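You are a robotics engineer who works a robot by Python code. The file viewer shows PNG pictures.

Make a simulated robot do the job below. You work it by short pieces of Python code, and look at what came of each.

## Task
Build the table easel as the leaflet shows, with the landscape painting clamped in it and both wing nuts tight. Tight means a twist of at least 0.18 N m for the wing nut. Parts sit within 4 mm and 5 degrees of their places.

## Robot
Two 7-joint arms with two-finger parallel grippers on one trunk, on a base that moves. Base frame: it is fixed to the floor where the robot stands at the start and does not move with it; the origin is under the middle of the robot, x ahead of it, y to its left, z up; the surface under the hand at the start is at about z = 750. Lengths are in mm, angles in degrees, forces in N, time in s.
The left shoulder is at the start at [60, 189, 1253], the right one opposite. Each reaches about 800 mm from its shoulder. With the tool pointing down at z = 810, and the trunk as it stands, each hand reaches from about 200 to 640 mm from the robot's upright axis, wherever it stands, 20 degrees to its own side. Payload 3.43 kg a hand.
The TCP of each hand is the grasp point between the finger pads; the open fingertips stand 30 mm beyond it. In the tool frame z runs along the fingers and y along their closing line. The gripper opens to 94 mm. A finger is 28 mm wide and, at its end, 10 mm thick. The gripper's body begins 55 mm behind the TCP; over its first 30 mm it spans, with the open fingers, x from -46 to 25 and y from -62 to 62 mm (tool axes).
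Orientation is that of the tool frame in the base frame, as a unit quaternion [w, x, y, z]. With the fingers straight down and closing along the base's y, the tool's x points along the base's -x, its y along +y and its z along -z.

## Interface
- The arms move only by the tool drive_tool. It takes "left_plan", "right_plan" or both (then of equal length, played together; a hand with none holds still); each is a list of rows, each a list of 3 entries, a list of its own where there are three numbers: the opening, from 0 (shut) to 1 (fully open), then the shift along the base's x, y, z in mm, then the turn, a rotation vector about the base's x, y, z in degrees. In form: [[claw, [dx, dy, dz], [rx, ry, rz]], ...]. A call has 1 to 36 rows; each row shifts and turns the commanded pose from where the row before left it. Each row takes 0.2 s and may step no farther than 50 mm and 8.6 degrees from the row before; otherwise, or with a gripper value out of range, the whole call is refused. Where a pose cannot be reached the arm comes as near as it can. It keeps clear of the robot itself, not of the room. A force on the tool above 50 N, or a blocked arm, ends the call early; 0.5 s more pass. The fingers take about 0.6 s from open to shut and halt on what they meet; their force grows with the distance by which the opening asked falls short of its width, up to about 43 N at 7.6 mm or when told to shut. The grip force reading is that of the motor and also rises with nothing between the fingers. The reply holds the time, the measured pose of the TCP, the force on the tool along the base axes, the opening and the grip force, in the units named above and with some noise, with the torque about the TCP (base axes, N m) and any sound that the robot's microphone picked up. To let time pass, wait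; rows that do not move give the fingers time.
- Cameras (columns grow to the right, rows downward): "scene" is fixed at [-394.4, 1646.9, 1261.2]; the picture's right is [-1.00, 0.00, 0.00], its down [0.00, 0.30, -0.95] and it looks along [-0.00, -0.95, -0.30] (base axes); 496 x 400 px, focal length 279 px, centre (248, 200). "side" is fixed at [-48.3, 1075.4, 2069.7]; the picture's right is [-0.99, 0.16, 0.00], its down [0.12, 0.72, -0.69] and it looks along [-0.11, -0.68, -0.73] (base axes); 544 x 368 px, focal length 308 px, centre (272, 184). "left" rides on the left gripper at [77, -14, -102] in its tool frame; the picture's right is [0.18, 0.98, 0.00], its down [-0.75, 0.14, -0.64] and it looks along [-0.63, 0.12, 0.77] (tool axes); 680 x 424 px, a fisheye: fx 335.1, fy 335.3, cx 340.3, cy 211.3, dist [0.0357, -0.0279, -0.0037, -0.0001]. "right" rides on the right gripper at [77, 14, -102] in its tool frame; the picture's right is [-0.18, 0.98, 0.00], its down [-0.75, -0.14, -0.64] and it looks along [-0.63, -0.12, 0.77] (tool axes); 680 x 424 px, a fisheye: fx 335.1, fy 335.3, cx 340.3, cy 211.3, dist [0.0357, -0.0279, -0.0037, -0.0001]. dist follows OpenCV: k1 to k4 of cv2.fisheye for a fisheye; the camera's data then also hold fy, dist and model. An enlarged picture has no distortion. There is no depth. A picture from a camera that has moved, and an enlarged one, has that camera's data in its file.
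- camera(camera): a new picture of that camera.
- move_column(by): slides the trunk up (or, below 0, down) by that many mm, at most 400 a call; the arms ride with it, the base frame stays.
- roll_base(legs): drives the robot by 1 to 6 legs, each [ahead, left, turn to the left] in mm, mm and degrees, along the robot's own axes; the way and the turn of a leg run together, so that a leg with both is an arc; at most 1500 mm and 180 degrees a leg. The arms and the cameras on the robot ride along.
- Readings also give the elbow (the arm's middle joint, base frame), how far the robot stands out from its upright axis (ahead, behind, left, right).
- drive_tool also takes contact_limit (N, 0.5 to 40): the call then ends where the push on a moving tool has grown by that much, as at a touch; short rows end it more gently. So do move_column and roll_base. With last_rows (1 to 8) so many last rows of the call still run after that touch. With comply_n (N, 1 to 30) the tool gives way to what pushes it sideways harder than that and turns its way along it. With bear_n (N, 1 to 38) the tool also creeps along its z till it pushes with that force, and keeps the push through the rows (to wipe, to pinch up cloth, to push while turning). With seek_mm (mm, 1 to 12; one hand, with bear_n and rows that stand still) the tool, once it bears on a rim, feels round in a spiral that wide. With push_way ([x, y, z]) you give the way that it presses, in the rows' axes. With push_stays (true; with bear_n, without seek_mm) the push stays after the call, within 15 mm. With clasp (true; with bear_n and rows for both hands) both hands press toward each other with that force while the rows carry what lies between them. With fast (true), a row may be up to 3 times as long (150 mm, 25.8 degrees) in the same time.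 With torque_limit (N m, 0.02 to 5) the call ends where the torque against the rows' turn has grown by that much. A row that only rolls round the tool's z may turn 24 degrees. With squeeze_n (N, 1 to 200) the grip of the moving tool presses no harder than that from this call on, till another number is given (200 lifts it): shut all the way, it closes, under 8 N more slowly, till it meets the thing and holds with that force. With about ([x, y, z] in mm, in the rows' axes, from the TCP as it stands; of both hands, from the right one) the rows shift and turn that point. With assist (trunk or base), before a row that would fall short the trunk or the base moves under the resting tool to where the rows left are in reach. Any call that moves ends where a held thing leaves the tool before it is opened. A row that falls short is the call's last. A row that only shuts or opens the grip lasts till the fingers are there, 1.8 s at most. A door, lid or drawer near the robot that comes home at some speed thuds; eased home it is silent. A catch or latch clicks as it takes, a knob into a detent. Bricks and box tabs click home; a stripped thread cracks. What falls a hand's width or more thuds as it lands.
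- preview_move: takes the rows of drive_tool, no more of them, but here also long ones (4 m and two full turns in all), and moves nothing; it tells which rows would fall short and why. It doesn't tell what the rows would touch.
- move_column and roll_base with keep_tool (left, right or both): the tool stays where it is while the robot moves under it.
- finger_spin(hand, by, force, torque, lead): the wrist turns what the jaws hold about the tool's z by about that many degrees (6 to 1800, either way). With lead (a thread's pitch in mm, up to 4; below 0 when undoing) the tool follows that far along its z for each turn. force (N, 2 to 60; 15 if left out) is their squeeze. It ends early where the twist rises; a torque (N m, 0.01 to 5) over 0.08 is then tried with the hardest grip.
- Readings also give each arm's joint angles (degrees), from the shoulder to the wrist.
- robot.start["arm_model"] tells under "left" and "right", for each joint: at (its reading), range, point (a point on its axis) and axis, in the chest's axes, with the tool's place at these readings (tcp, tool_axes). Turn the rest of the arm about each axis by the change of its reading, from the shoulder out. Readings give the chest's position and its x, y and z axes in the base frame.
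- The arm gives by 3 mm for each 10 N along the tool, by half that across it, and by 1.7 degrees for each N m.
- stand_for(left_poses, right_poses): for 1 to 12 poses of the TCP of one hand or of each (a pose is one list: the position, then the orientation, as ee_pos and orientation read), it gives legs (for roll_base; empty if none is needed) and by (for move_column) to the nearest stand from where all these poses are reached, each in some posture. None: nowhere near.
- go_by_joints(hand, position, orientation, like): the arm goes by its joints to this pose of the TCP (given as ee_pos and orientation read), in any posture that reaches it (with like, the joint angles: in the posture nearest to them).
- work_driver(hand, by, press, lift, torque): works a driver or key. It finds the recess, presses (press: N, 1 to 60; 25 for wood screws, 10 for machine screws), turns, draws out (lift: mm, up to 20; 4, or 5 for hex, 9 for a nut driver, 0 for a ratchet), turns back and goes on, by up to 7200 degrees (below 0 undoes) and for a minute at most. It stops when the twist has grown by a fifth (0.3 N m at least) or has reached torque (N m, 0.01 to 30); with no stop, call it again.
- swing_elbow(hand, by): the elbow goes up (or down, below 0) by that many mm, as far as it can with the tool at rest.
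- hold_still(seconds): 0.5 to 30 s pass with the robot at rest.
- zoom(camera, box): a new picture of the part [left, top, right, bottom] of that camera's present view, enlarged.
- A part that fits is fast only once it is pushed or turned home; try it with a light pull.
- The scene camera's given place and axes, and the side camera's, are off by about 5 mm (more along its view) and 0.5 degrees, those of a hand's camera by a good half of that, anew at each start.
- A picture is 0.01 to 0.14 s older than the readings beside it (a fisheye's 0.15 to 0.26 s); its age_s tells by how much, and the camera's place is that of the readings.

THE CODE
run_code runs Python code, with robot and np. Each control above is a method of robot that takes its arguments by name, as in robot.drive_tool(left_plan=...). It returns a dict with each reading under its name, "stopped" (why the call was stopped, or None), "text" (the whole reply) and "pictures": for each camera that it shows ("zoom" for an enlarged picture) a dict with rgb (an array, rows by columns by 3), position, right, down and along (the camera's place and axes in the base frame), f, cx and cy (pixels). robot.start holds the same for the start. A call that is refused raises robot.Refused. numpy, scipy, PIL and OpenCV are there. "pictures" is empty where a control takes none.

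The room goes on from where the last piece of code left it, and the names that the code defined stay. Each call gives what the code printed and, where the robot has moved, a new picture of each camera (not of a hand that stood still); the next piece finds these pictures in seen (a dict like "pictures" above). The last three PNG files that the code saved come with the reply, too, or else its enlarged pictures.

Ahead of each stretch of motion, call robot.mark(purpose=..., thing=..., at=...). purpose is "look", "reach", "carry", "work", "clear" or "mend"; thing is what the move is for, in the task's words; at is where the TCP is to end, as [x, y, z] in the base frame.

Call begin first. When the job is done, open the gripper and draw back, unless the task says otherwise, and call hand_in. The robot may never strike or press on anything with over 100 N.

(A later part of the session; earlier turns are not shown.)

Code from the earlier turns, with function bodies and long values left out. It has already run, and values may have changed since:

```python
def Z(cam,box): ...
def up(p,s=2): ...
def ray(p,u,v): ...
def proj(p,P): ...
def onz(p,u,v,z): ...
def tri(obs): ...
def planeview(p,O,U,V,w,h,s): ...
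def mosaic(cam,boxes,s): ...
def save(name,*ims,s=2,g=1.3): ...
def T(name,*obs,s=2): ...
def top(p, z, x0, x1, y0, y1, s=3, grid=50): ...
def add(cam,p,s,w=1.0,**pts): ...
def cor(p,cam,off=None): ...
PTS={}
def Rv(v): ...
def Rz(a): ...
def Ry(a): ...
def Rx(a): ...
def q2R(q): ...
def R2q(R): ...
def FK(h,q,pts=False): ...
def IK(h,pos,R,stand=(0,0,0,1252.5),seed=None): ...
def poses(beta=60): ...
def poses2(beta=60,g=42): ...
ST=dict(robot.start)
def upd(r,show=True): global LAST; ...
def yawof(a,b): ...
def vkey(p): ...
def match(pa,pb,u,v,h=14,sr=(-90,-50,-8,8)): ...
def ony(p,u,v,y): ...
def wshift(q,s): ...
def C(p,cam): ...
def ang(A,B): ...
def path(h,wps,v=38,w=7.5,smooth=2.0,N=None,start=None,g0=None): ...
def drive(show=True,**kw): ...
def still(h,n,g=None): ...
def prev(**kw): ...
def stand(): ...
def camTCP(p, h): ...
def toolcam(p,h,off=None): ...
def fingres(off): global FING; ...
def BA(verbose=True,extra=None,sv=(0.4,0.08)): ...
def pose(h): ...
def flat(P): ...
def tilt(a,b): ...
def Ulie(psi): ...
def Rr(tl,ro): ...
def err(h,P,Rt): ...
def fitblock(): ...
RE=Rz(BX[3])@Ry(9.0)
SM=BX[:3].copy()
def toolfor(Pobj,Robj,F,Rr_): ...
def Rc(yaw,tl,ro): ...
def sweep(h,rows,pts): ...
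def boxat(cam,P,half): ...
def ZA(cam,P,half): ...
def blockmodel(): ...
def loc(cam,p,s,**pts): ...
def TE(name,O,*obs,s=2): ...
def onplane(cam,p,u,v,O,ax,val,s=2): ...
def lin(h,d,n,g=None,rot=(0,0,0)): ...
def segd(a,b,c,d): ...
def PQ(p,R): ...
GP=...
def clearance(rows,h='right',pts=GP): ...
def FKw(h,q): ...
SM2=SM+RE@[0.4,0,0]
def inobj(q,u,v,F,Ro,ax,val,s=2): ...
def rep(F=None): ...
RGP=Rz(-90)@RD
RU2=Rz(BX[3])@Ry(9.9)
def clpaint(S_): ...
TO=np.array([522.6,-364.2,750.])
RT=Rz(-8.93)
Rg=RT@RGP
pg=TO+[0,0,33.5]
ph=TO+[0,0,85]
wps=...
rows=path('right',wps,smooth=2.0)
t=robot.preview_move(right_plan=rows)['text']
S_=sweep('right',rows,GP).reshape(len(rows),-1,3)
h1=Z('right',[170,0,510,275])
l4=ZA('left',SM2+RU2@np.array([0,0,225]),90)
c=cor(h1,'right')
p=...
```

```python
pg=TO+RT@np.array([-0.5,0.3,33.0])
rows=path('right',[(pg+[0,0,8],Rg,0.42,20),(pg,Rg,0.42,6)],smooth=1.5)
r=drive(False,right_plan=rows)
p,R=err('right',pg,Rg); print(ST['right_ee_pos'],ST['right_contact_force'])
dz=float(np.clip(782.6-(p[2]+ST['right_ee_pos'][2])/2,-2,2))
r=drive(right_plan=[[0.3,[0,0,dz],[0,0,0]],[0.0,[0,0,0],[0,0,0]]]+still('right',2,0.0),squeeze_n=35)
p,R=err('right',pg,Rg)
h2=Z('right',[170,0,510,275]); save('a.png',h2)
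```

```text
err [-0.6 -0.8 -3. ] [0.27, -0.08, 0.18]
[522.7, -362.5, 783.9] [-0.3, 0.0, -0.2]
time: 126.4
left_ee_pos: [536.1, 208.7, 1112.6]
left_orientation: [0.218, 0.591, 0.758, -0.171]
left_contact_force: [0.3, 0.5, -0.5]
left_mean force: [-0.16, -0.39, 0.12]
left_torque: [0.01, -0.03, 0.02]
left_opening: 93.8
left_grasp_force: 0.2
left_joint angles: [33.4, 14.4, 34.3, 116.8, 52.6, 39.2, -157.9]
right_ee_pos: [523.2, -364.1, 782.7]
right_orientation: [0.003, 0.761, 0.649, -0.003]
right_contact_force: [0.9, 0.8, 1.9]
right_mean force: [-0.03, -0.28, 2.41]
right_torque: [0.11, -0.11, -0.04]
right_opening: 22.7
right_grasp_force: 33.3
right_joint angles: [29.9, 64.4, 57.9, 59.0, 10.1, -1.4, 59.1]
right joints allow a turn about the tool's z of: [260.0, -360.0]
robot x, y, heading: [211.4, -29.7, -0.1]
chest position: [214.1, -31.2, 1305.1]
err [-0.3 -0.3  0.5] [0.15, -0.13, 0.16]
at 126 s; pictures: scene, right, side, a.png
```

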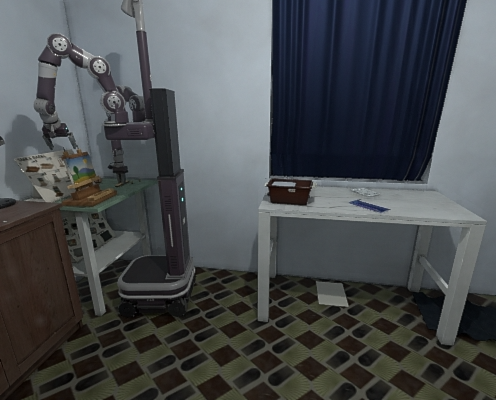

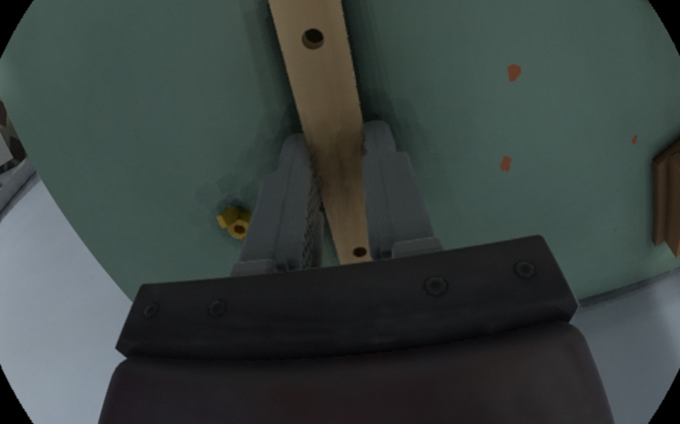

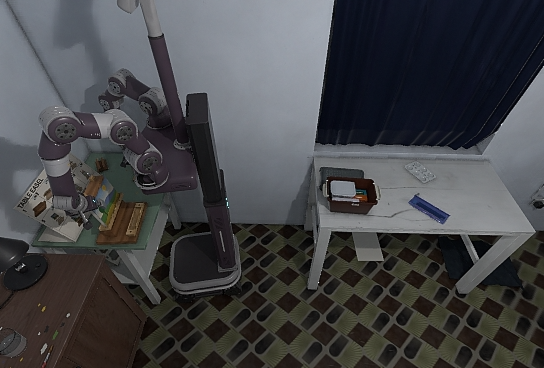

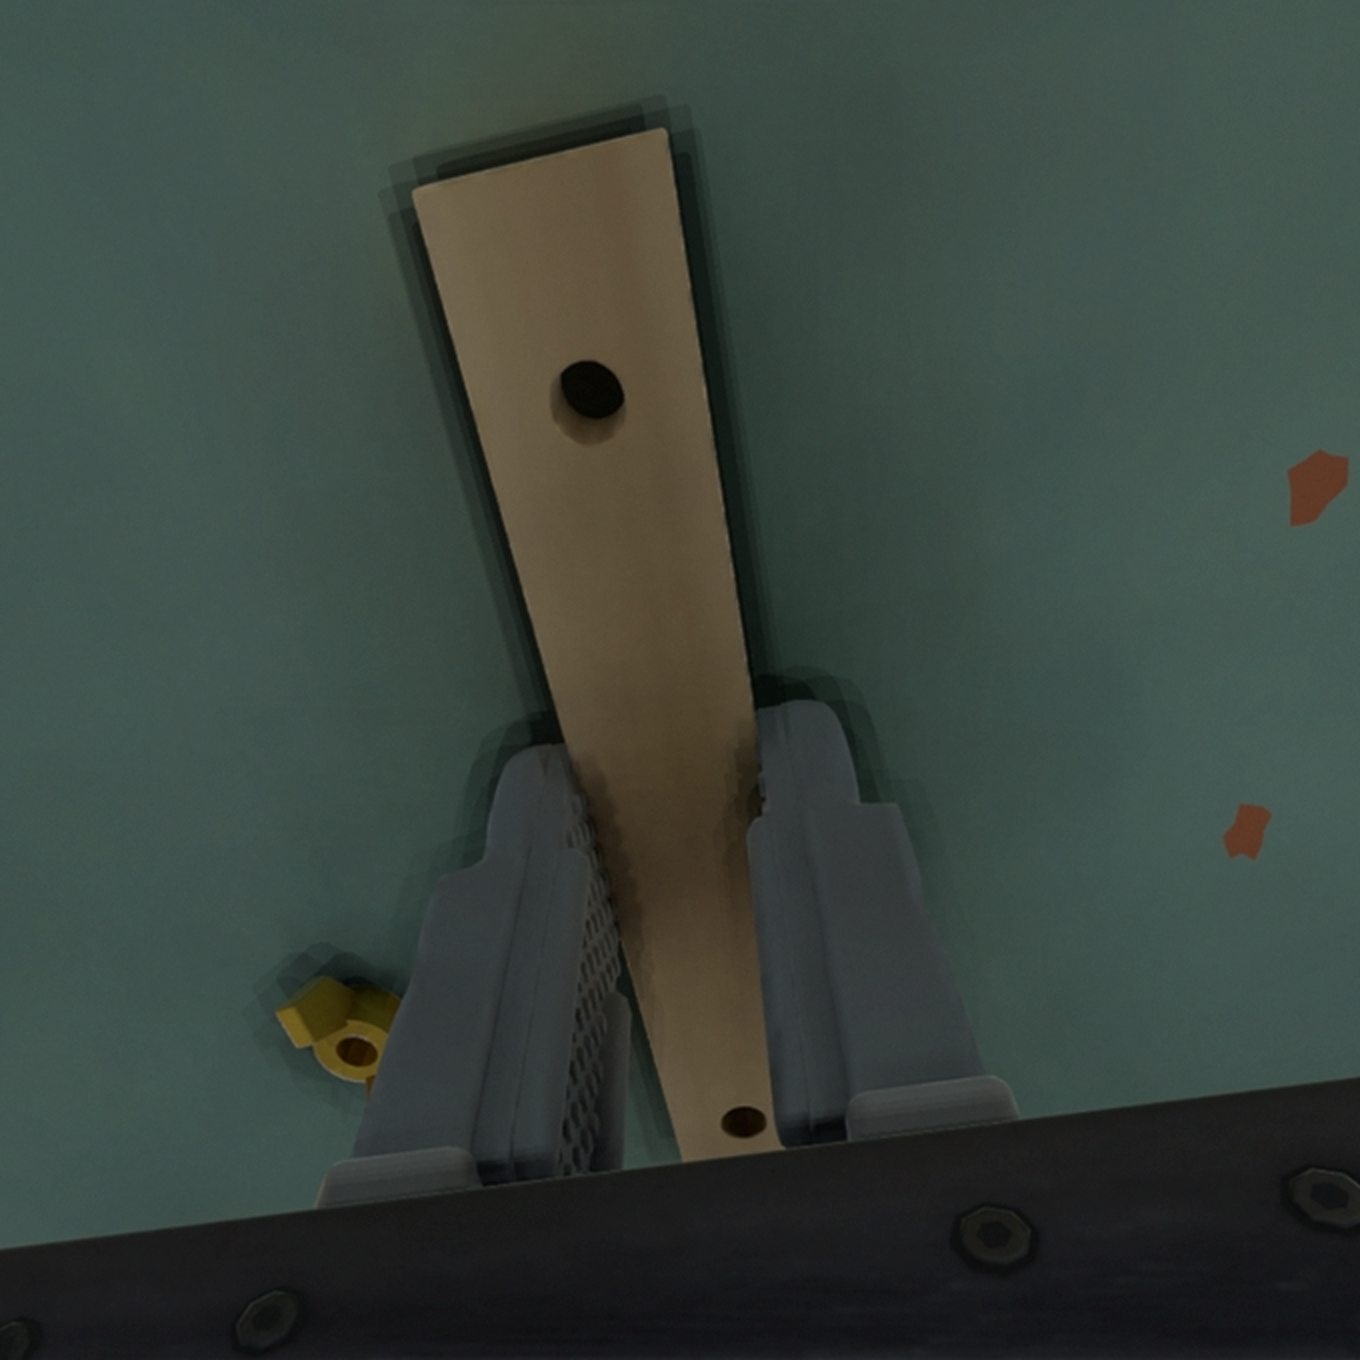

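```python
q=toolcam(h2,'right')
pts=dict(FL=(412,191),BL=(666,127),hl=(588,402),hr=(744,1122),F2=(682,1160),B2=(780,1150),hl_a=(550,402),hl_b=(626,402))
for zt in (21,22,23,24):
    print(zt,{n:np.round(inobj(q,u,v,np.zeros(3),np.eye(3),2,zt)[:2],1).tolist() for n,(u,v) in pts.items()})
# bottom rim of left hole: lower edge (600,418)
for zt in (31,33,35): print(zt, inobj(q,600,418,np.zeros(3),np.eye(3),2,zt), inobj(q,561,385,np.zeros(3),np.eye(3),2,zt))
```

```text
21 {'FL': [73.8, -11.7], 'BL': [74.0, 11.9], 'hl': [54.2, -0.0], 'hr': [-54.2, 0.1], 'F2': [-61.5, -11.8], 'B2': [-62.2, 5.1], 'hl_a': [54.9, -3.8], 'hl_b': [53.5, 3.8]}
22 {'FL': [73.8, -11.9], 'BL': [74.0, 11.9], 'hl': [54.0, -0.1], 'hr': [-55.2, -0.0], 'F2': [-62.7, -12.0], 'B2': [-63.3, 5.1], 'hl_a': [54.7, -4.0], 'hl_b': [53.3, 3.7]}
23 {'FL': [73.8, -12.1], 'BL': [73.9, 11.9], 'hl': [53.9, -0.2], 'hr': [-56.3, -0.1], 'F2': [-63.8, -12.2], 'B2': [-64.5, 5.0], 'hl_a': [54.6, -4.1], 'hl_b': [53.1, 3.6]}
24 {'FL': [73.8, -12.3], 'BL': [73.9, 11.9], 'hl': [53.7, -0.3], 'hr': [-57.3, -0.2], 'F2': [-64.9, -12.4], 'B2': [-65.6, 4.9], 'hl_a': [54.4, -4.2], 'hl_b': [53.0, 3.5]}
31 [50.7 -0.1 31. ] [54.6 -3.6 31. ]
33 [50.4 -0.3 33. ] [54.3 -3.8 33. ]
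35 [50.  -0.5 35. ] [54.  -4.1 35. ]
at 126 s; pictures: none, as the robot has not moved
```

```python
FT=np.array([-1.1,-0.1,32.8]); RinC=RGP.T
RU3=Rz(-6.36)@Ry(9.4)
Ph,Rh=toolfor(SM+RE@np.array([1.8,0,258.5]),RU3,FT,RinC)
TP=[list(FT+RinC@np.array([x,y,z])) for x in(-12,12) for y in(-75,-55,-30,0,30,55,75) for z in(0,10)]
p,R=pose('right')
wps=[(p+[0,0,40],None,0,22),(np.array([535,-300,1010]),None,0,42),(Ph+np.array([-20,-160,35]),Rh,0,42),(Ph+RU3@np.array([0,-8,22]),Rh,0,32),(Ph,Rh,0,10)]
rows=path('right',wps,smooth=2.5)
print(len(rows),clearance(rows,pts=TP)); t=robot.preview_move(right_plan=rows)['text']; print(t)
S_=sweep('right',rows,TP+GP).reshape(len(rows),-1,3); print(clpaint(S_))
assert 'every row' in t
robot.mark(purpose='carry',thing='top bar',at=[float(a) for a in toolfor(SM+RE@np.array([1.8,0,227.5]),RU3,FT,RinC)[0]])
r=drive(right_plan=rows)
err('right',Ph,Rh); rep(FT)
h3=Z('right',[250,0,430,140]); l3=ZA('left',SM2+RU2@np.array([0,0,245]),80)
save('a.png',h3); save('b.png',l3)
```

```text
22 [206, 206, 203, 194, 185, 183, 189, 173, 149, 120, 90, 60, 38, 32, 33, 30, 28, 24, 18, 10, 5, 3]
every row is in reach
[183, 183, 179, 171, 159, 146, 137, 134, 114, 85, 65, 68, 85, 95, 96, 93, 91, 87, 81, 73, 68, 66]
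time: 132.3
left_ee_pos: [536.7, 209.5, 1110.7]
left_orientation: [0.218, 0.591, 0.758, -0.171]
left_contact_force: [-0.5, -0.8, -0.1]
left_torque: [0.03, 0.04, 0.01]
left_opening: 93.8
left_grasp_force: 0.0
left_joint angles: [33.5, 11.9, 38.9, 113.9, 51.9, 39.7, -156.9]
right_ee_pos: [623.7, 8.8, 1113.0]
right_orientation: [-0.061, 0.744, 0.663, -0.054]
right_contact_force: [0.2, 0.0, -0.9]
right_torque: [0.01, 0.0, 0.03]
right_opening: 22.7
right_grasp_force: 33.7
right_joint angles: [-30.3, 50.7, -11.3, 103.0, 7.8, 45.2, 121.0]
right joints allow a turn about the tool's z of: [50.0, -290.0]
robot x, y, heading: [211.4, -29.7, -0.1]
chest position: [214.4, -28.8, 1308.1]
err [-0.4 -0.8 -1.1] [-0.08, 0.03, 0.21]
obj [  1.9   0.9 259.6] F [ 0.3  0.  -0.9] T(Ncm) [0.5 0.1 3.1]
at 132 s; pictures: scene, right, side, a.png, b.png
```

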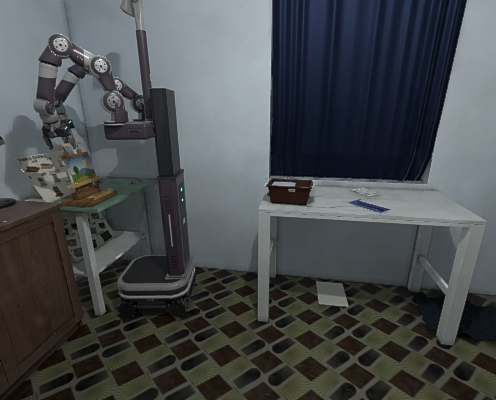

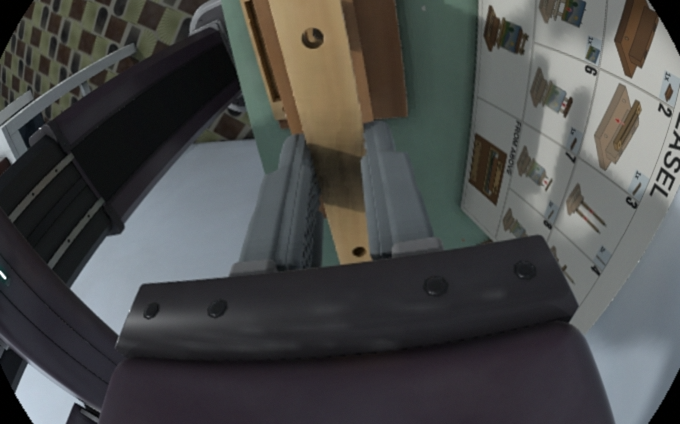

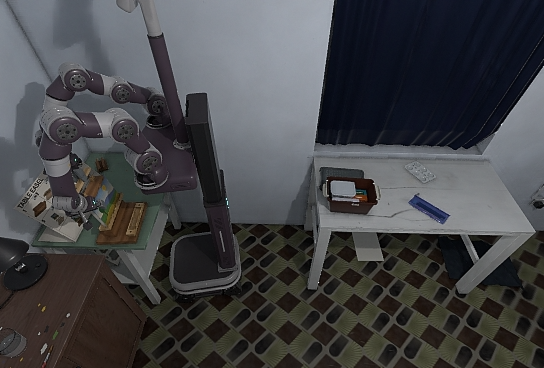

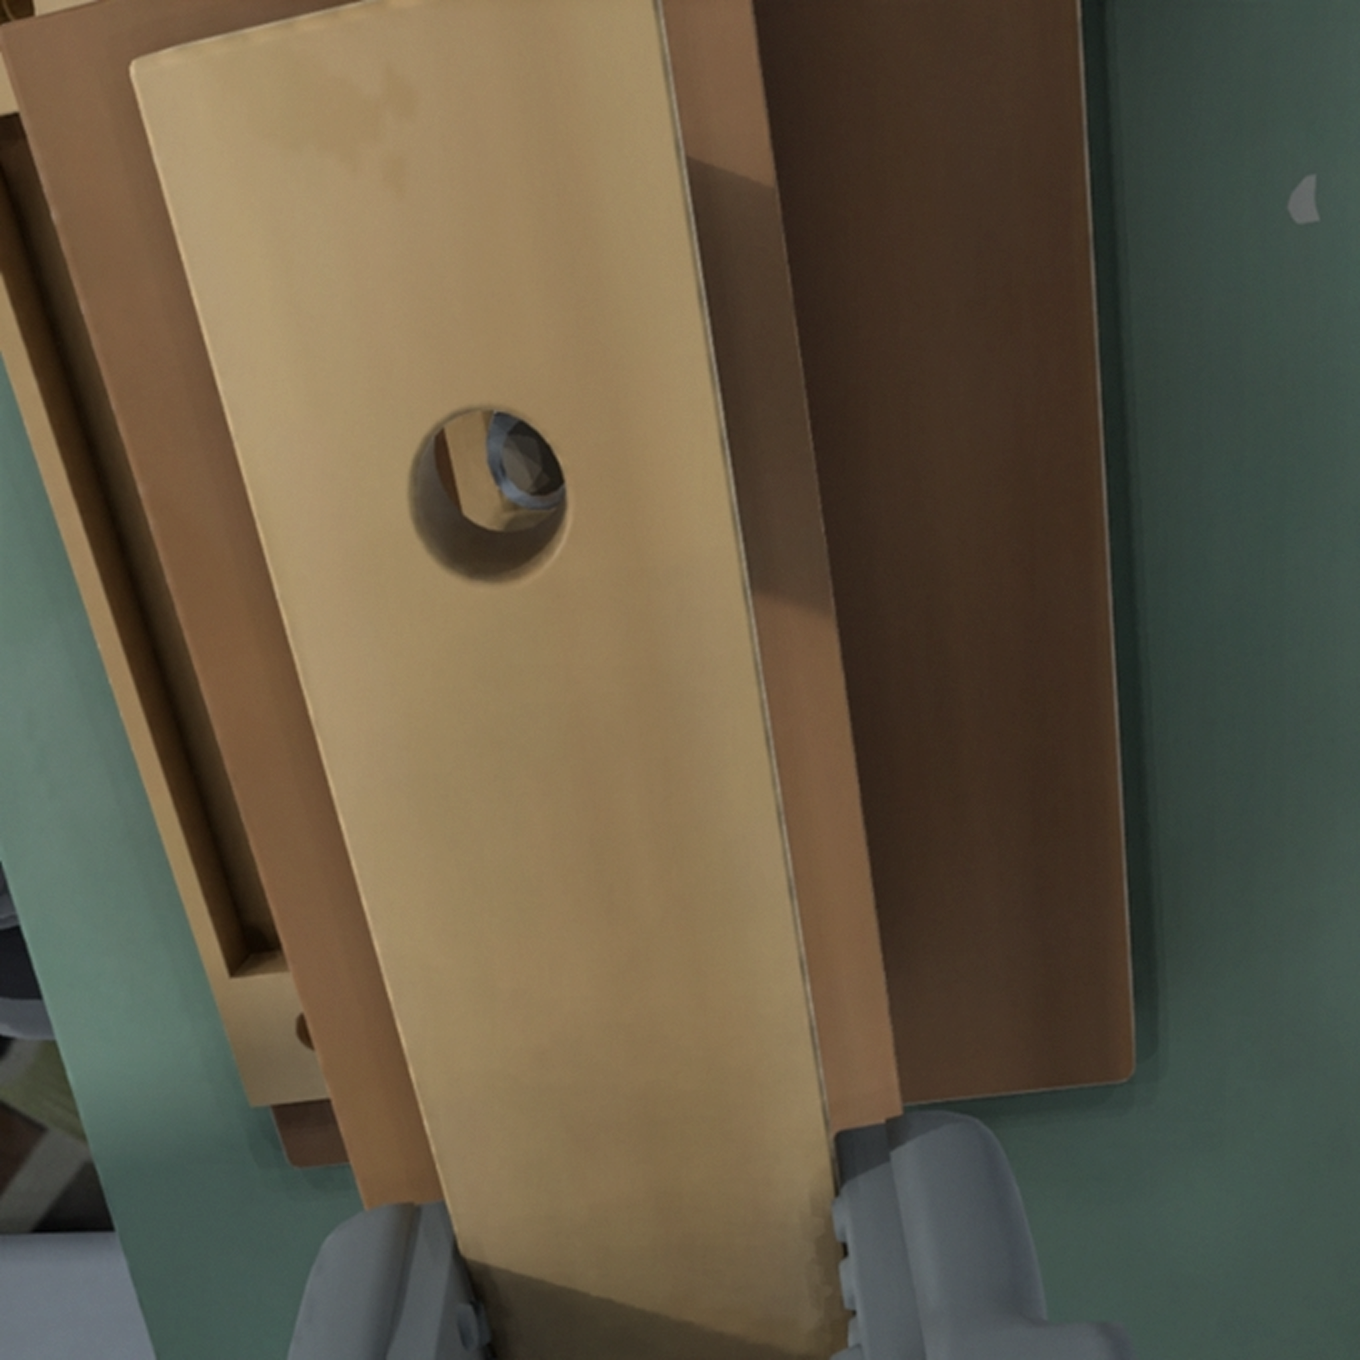

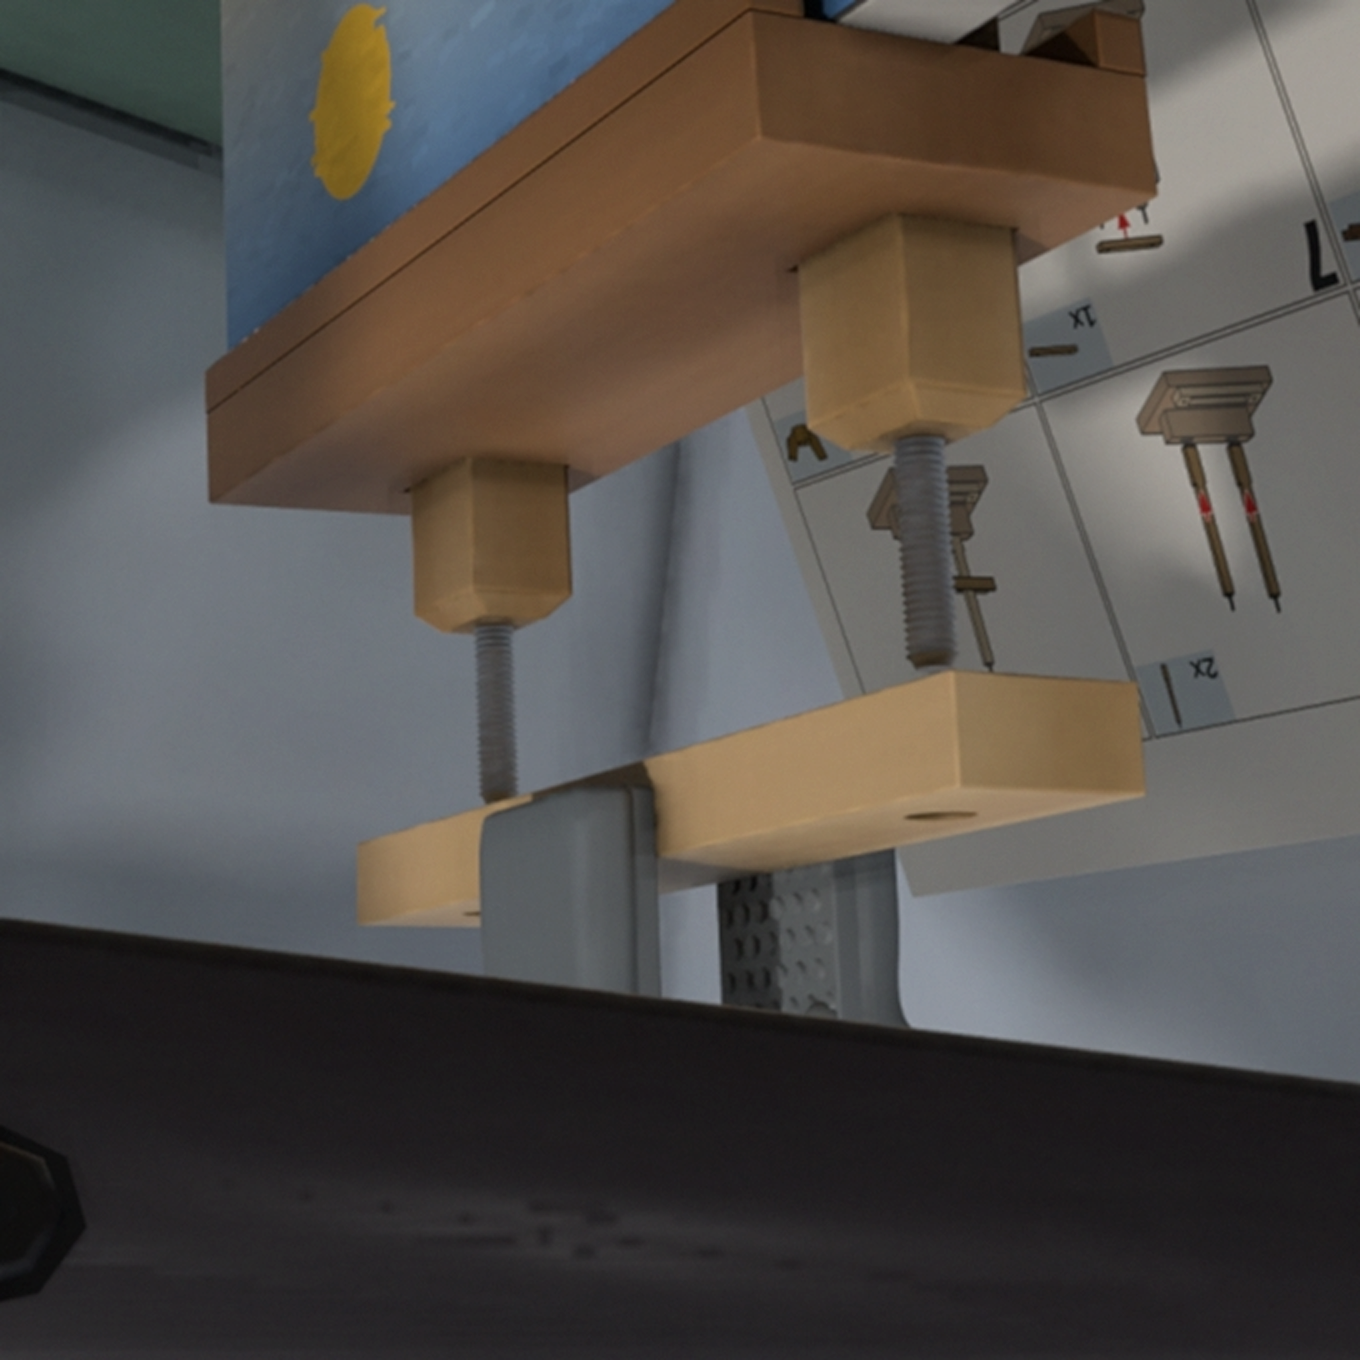

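```python
q=toolcam(h3,'right')
print('hole top',inobj(q,491,495,FT,RinC,2,10).round(1))
for z in(-8,-6.5,-5): print('stud tip L',z,inobj(q,539,453,FT,RinC,2,z).round(1),'left edge',inobj(q,487,458,FT,RinC,2,z).round(1),'low edge',inobj(q,545,511,FT,RinC,2,z).round(1))
print('clamp BR',inobj(q,902,1113,FT,RinC,2,206-259.6).round(1),'FR',inobj(q,366,1209,FT,RinC,2,206-259.6).round(1),'FL',inobj(q,2,24,FT,RinC,2,206-259.6).round(1), 'B', inobj(q,753,0,FT,RinC,2,206-259.6).round(1))
print('L tip',onplane('left',l3,932,664,SM,1,55).round(1),'L root',onplane('left',l3,920,436,SM,1,55).round(1),'L hole',onplane('left',l3,941,816,SM,1,55).round(1))
print('R tip',onplane('left',l3,499,798,SM,1,-55).round(1),'R root',onplane('left',l3,493,626,SM,1,-55).round(1),'R hole left edge',onplane('left',l3,464,914,SM,1,-53).round(1))
print('bar FL top',onplane('left',l3,961,786,SM,1,75).round(1),'bot',onplane('left',l3,954,671,SM,1,75).round(1),'BL top',onplane('left',l3,1145,795,SM,1,75).round(1),'FR top',onplane('left',l3,359,925,SM,1,-75).round(1),'bot',onplane('left',l3,358,844,SM,1,-75).round(1))
print('clamp FL top',onplane('left',l3,761,137,SM,1,80).round(1),'FR top',onplane('left',l3,210,502,SM,1,-80).round(1))
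```

```text
hole top [-0.1 55.2 10. ]
stud tip L -8 [ 1.3 53.8 -8. ] left edge [-1.7 54.1 -8. ] low edge [ 0.9 50.9 -8. ]
stud tip L -6.5 [ 1.4 54.  -6.5] left edge [-1.6 54.3 -6.5] low edge [ 1.1 51.1 -6.5]
stud tip L -5 [ 1.5 54.3 -5. ] left edge [-1.4 54.6 -5. ] low edge [ 1.2 51.4 -5. ]
clamp BR [ 18.3 -11.  -53.6] FR [-32.5 -11.1 -53.6] FL [-32.6  78.3 -53.6] B [ 17.8  70.2 -53.6]
L tip [  3.1  55.  254. ] L root [  3.3  55.  228.3] L hole [  3.2  55.  270.5]
R tip [  4.5 -55.  253.8] R root [  4.1 -55.  228.8] R hole left edge [ -2.2 -53.  270.6]
bar FL top [ -8.4  75.  270.5] bot [ -8.5  75.  259. ] BL top [ 14.7  75.  270.6] FR top [ -8.7 -75.  270.2] bot [ -8.7 -75.  258.4]
clamp FL top [-31.6  80.  207.7] FR top [-29.9 -80.  207.6]
at 132 s; pictures: none, as the robot has not moved
```

```python
d0=RU3@np.array([1.5,-1.1,-2.5])
rows=lin('right',d0,2,rot=RU3@np.array([0,0,0.45]))+lin('right',RU3@np.array([0,0,-9]),4)+lin('right',RU3@np.array([0,0,-15]),3)+lin('right',RU3@np.array([0,0,-8]),4)
r=drive(right_plan=rows,contact_limit=5); rep(FT)
h3=Z('right',[250,0,430,140]); l3=ZA('left',SM2+RU2@np.array([0,0,235]),80)
save('a.png',h3); save('b.png',l3)
```

```text
time: 135.5
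left_ee_pos: [537.1, 209.6, 1110.6]
left_orientation: [0.218, 0.591, 0.758, -0.171]
left_contact_force: [0.8, 0.0, -0.1]
left_torque: [0.01, 0.01, 0.0]
left_opening: 93.8
left_grasp_force: 0.2
left_joint angles: [33.4, 11.9, 38.9, 113.9, 51.8, 39.7, -156.9]
right_ee_pos: [620.0, 8.7, 1082.4]
right_orientation: [-0.059, 0.741, 0.667, -0.055]
right_contact_force: [-0.4, 0.3, 0.1]
right_torque: [-0.04, -0.02, -0.03]
right_opening: 22.7
right_grasp_force: 33.0
right_joint angles: [-30.5, 53.3, -9.4, 102.7, 8.2, 41.1, 120.1]
right joints allow a turn about the tool's z of: [50.0, -290.0]
robot x, y, heading: [211.4, -29.7, -0.1]
chest position: [214.7, -28.7, 1308.0]
stopped in row 13 (right hand): the force on the tool changed by as much as was asked; the commanded pose now lies on the row's line, as far along as the tool got
obj [  4.5  -0.2 230.1] F [-0.4  0.3  0. ] T(Ncm) [-3.2 -2.4 -3.6]
at 136 s; pictures: scene, right, side, a.png, b.png
```

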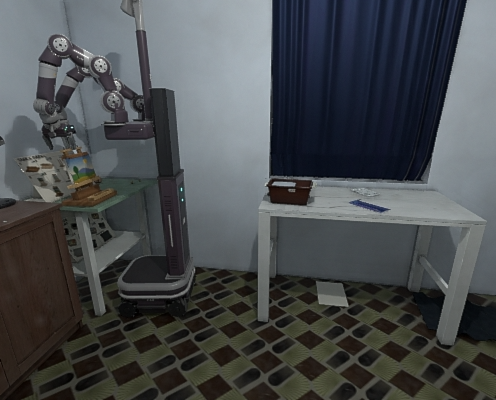

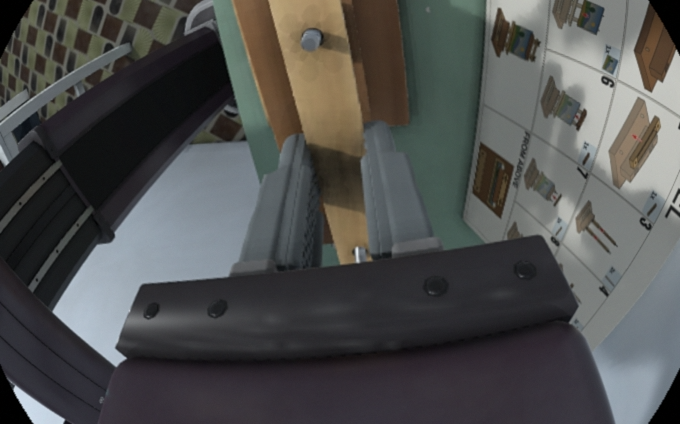

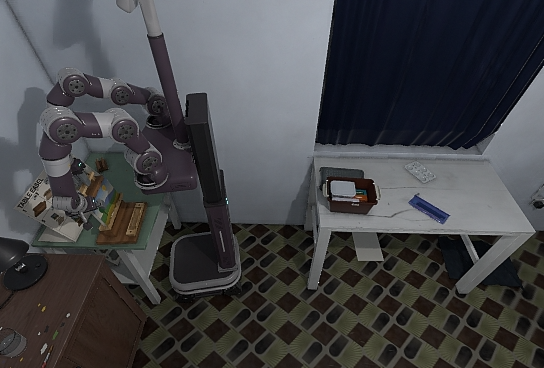

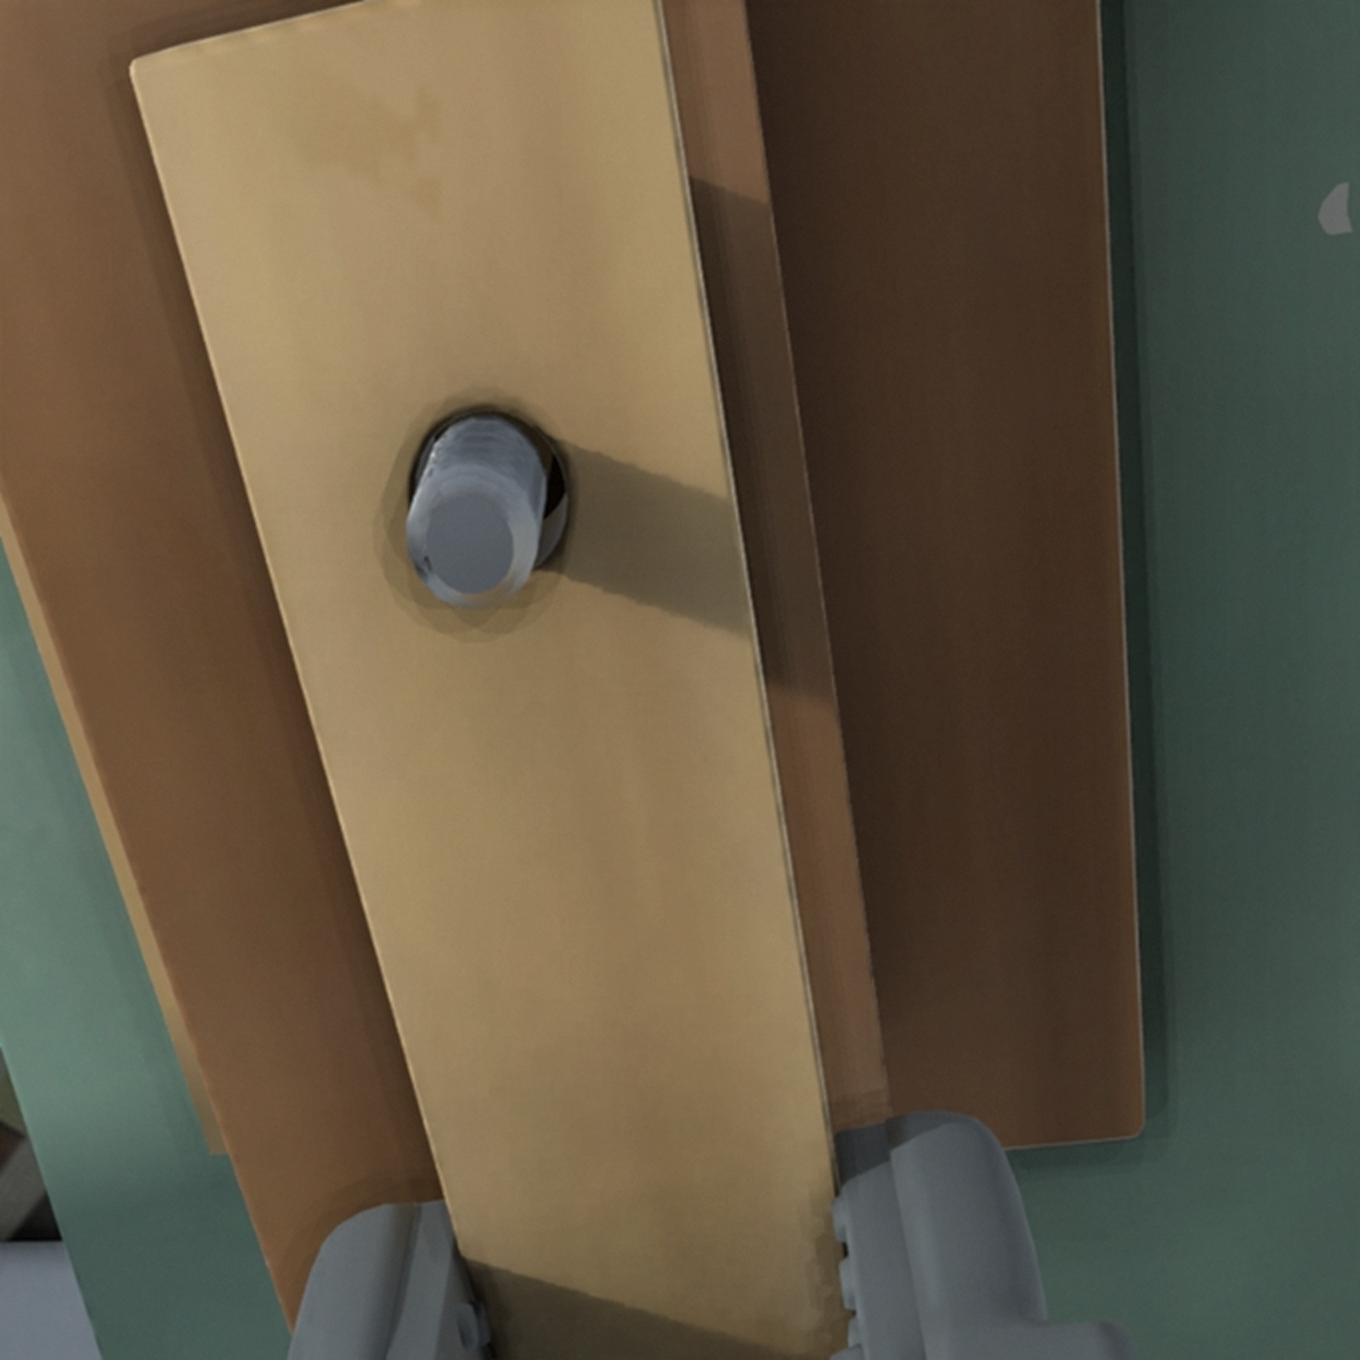

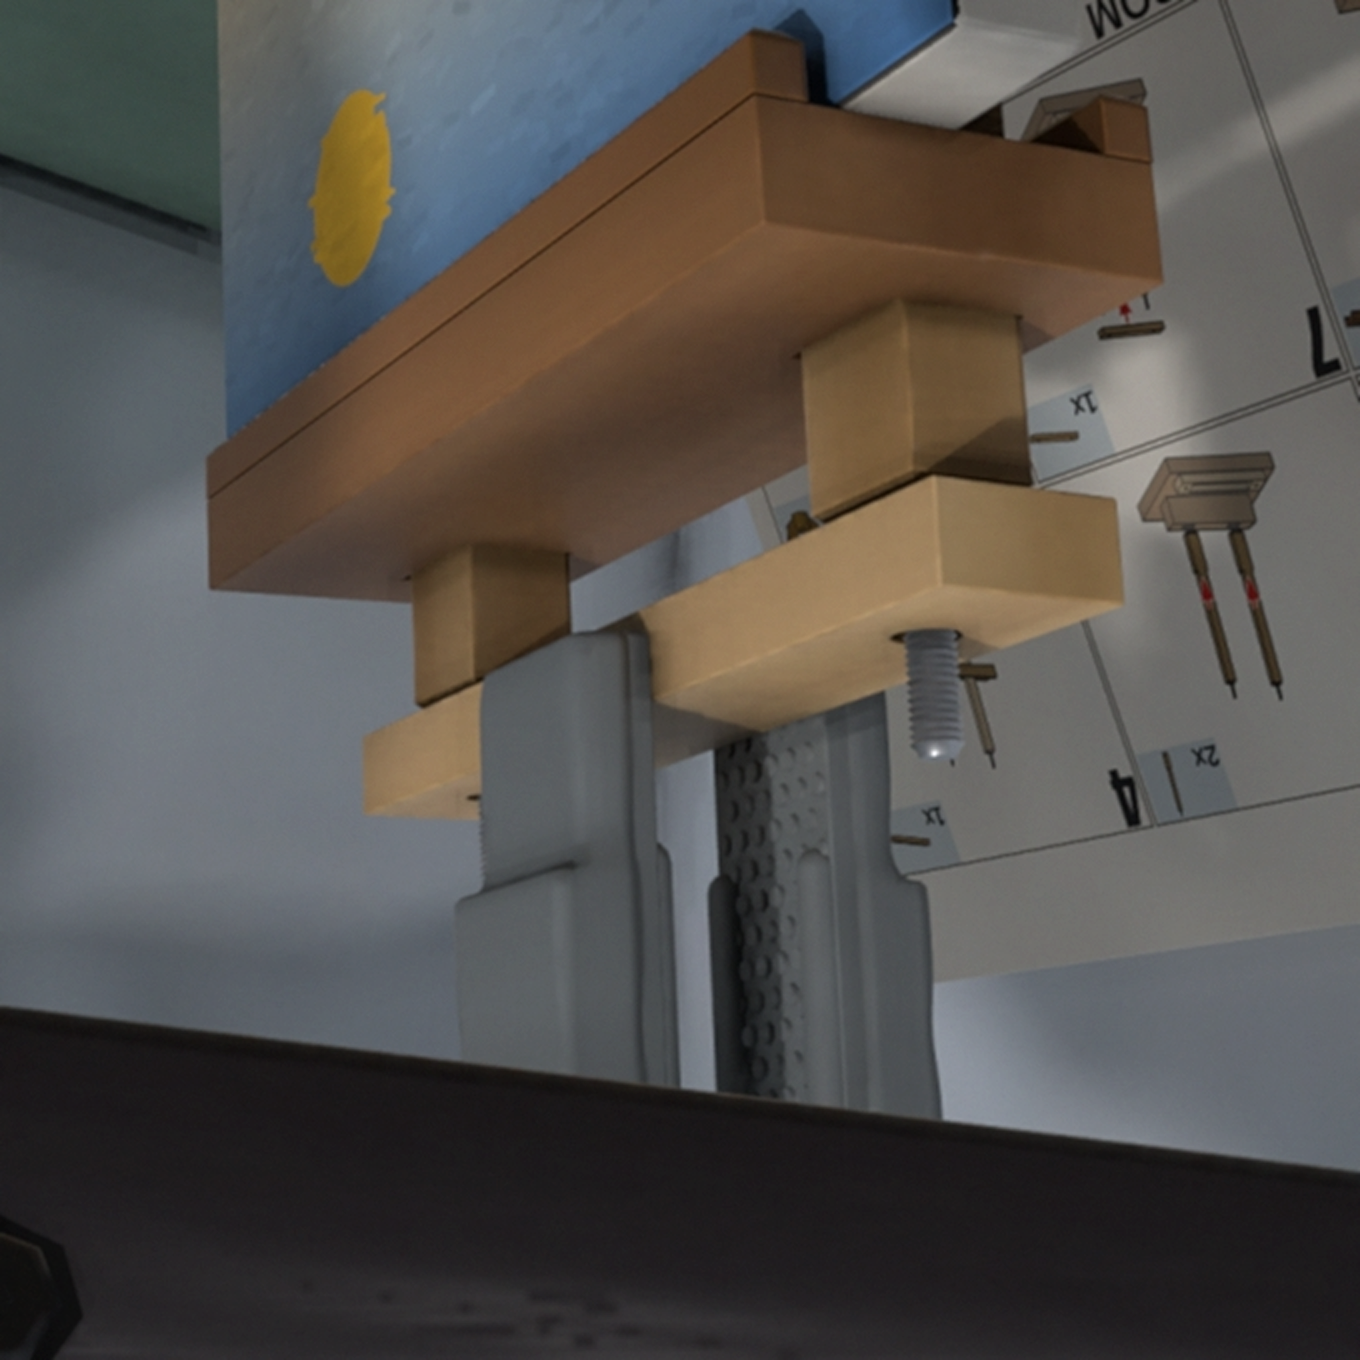

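```python
q=toolcam(h3,'right'); p,R=pose('right')
st=inobj(q,470,541,np.zeros(3),np.eye(3),2,22.8-14); print('L stud tip E',RE.T@(p+R@st-SM))
print('L tip',onplane('left',l3,936,752,SM,1,55).round(1),'L hole',onplane('left',l3,927,637,SM,1,55).round(1))
print({k:np.round(v,1).tolist() for k,v in PTS.items()})
N1=np.array([458.4,-384.6,750.]); RN=Rz(-4); Rg=RN@RGP
pg=N1+[0,0,32.7]; ph=N1+[0,0,72]
wps=[(p+RU3@np.array([0,0,15]),None,0.45,15),(p+RU3@np.array([0,0,55]),None,0.45,30),(p+RU3@np.array([-30,-150,58]),None,0.45,42),(np.array([490,-340,990]),Rg,0.45,42),(ph+[0,0,30],Rg,0.45,40),(ph,Rg,0.45,25)]
rows=path('right',wps,smooth=2.0,g0=0.45)
print(len(rows),clearance(rows)); t=robot.preview_move(right_plan=rows)['text']; print(t)
print([(RE.T@(a-SM)).round().tolist() for a in sweep('right',rows,[[0,0,30]])[:10]])
assert 'every row' in t
robot.mark(purpose='clear',thing='top bar',at=[float(a) for a in p+RU3@np.array([0,0,55])])
r=drive(False,right_plan=[[0.45,[0,0,0],[0,0,0]]]); print(ST['right_opening'])
robot.mark(purpose='reach',thing='wing nut',at=[float(a) for a in pg])
r=drive(right_plan=rows)
err('right',ph,Rg)
h1=Z('right',[220,20,460,260]); l4=ZA('left',SM2+RU2@np.array([0,0,235]),80)
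save('a.png',h1); save('b.png',l4)
```

```text
L stud tip E [  4.4  55.8 253.9]
L tip [  3.9  55.  253.9] L hole [  3.6  55.  241.2]
{'peg1': [469.3, -60.5, 788.9], 'peg2': [488.2, 108.1, 789.4], 'blkFR': [545.1, -83.5, 827.2], 'blkBR': [584.1, -88.0, 821.2], 'blkFL': [567.5, 114.1, 827.6], 'blkBL': [606.0, 109.9, 821.5], 'hRFR': [560.1, -54.4, 826.1], 'hRFL': [563.3, -26.4, 826.2], 'hRBL': [579.1, -28.2, 823.4], 'hRBR': [575.9, -56.3, 823.3], 'hLFR': [572.3, 54.4, 826.1], 'hLFL': [575.5, 82.7, 826.1], 'hLBL': [591.1, 80.9, 823.6], 'hLBR': [588.0, 52.6, 823.3], 'ledBL': [738.0, 73.9, 763.9], 'lLFR': [703.4, 13.8, 763.6], 'lLFL': [706.8, 34.4, 763.9], 'lLBL': [723.3, 31.5, 763.8], 'lLBR': [719.7, 11.1, 763.7], 'lRFR': [684.8, -94.3, 763.7], 'lRFL': [688.2, -73.6, 763.9], 'lRBL': [704.7, -76.1, 763.9], 'lRBR': [701.1, -97.1, 763.7], 'lipFL': [687.3, 82.5, 770.1], 'lipBL': [693.5, 81.2, 770.4], 'leafBL': [766.3, 94.5, 755.2], 'tray1': [575.2, -443.5, 767.1], 'tray2': [616.1, -278.9, 767.4], 'trayFL': [600.6, -259.8, 767.0], 'trayBR': [590.9, -462.7, 767.1], 'pTLF': [713.6, -368.9, 905.8], 'pTLB': [727.5, -364.1, 906.0], 'pTRF': [782.3, -555.3, 906.3], 'pTRB': [796.8, -551.1, 906.0], 'pBLF': [714.0, -369.2, 758.5], 'pBLB': [725.8, -366.2, 761.6], 'leafBR': [688.0, -317.6, 754.5], 'trayFR': [552.2, -452.7, 767.1], 'top1': [514.1, -418.3, 761.4], 'top2': [531.1, -310.0, 761.4], 'topFL': [522.6, -288.4, 760.8], 'topBL': [546.0, -292.2, 760.8], 'topBR': [522.8, -439.7, 761.0], 'clFR': [357.5, -389.1, 770.6], 'clFL': [377.7, -230.9, 770.8], 'clBL': [427.6, -237.6, 770.7], 'clBR': [407.6, -395.8, 770.9], 'nut1': [458.4, -384.6, 758.1], 'cRFR': [384.1, -378.4, 770.9], 'cRFL': [386.8, -357.4, 771.1], 'cRBL': [403.4, -359.7, 771.0], 'cRBR': [400.8, -380.9, 771.2], 'cLFR': [398.5, -269.5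, 770.5], 'cLFL': [401.4, -248.7, 770.6], 'cLBL': [417.4, -250.6, 771.6], 'cLBR': [414.7, -271.5, 771.8], 'nut2': [428.5, -459.9, 757.6], 'u1sR': [603.4, -241.1, 765.2], 'u1sL': [608.7, -214.0, 765.4], 'u1fR': [669.1, -254.4, 765.6], 'u1fL': [674.9, -227.4, 765.6], 'u2sR': [615.6, -186.6, 764.9], 'spot': [452.3, -174.0, 749.3], 'u2sL': [619.4, -159.6, 765.9], 'st1': [385.5, -181.2, 757.2], 'st2': [396.7, -130.3, 757.9], 'trayBL': [639.3, -269.4, 767.3], 'ledBR': [701.3, -141.9, 763.5], 'spot2': [688.4, -404.4, 749.6], 'blkFLb': [559.7, 114.7, 779.6]}
20 [42, 42, 44, 46, 42, 44, 68, 96, 114, 111, 122, 144, 173, 199, 216, 229, 241, 233, 228, 225]
every row is in reach
[[5.0, 1.0, 237.0], [5.0, 1.0, 251.0], [4.0, -3.0, 272.0], [-0.0, -24.0, 286.0], [-7.0, -61.0, 289.0], [-15.0, -101.0, 290.0], [-23.0, -139.0, 286.0], [-30.0, -174.0, 271.0], [-36.0, -206.0, 247.0], [-42.0, -237.0, 222.0]]
41.9
time: 141.2
left_ee_pos: [536.8, 208.4, 1111.1]
left_orientation: [0.218, 0.591, 0.758, -0.171]
left_contact_force: [0.8, -0.4, -0.4]
left_torque: [-0.01, 0.01, 0.0]
left_opening: 93.8
left_grasp_force: 0.0
left_joint angles: [33.4, 12.0, 38.8, 113.8, 51.8, 39.7, -156.8]
right_ee_pos: [456.2, -384.3, 821.7]
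right_orientation: [-0.001, 0.731, 0.682, 0.003]
right_contact_force: [-0.2, -0.3, 0.6]
right_torque: [-0.02, 0.0, -0.01]
right_opening: 41.9
right_grasp_force: 0.1
right_joint angles: [42.3, 76.6, 19.9, 103.6, -1.2, -20.2, 52.8]
right joints allow a turn about the tool's z of: [120.0, -220.0]
robot x, y, heading: [211.4, -29.7, -0.1]
chest position: [215.1, -30.6, 1308.6]
err [1.3 1.7 1.9] [-0.43, 0.08, 0.05]
at 141 s; pictures: scene, right, side, a.png, b.png
```

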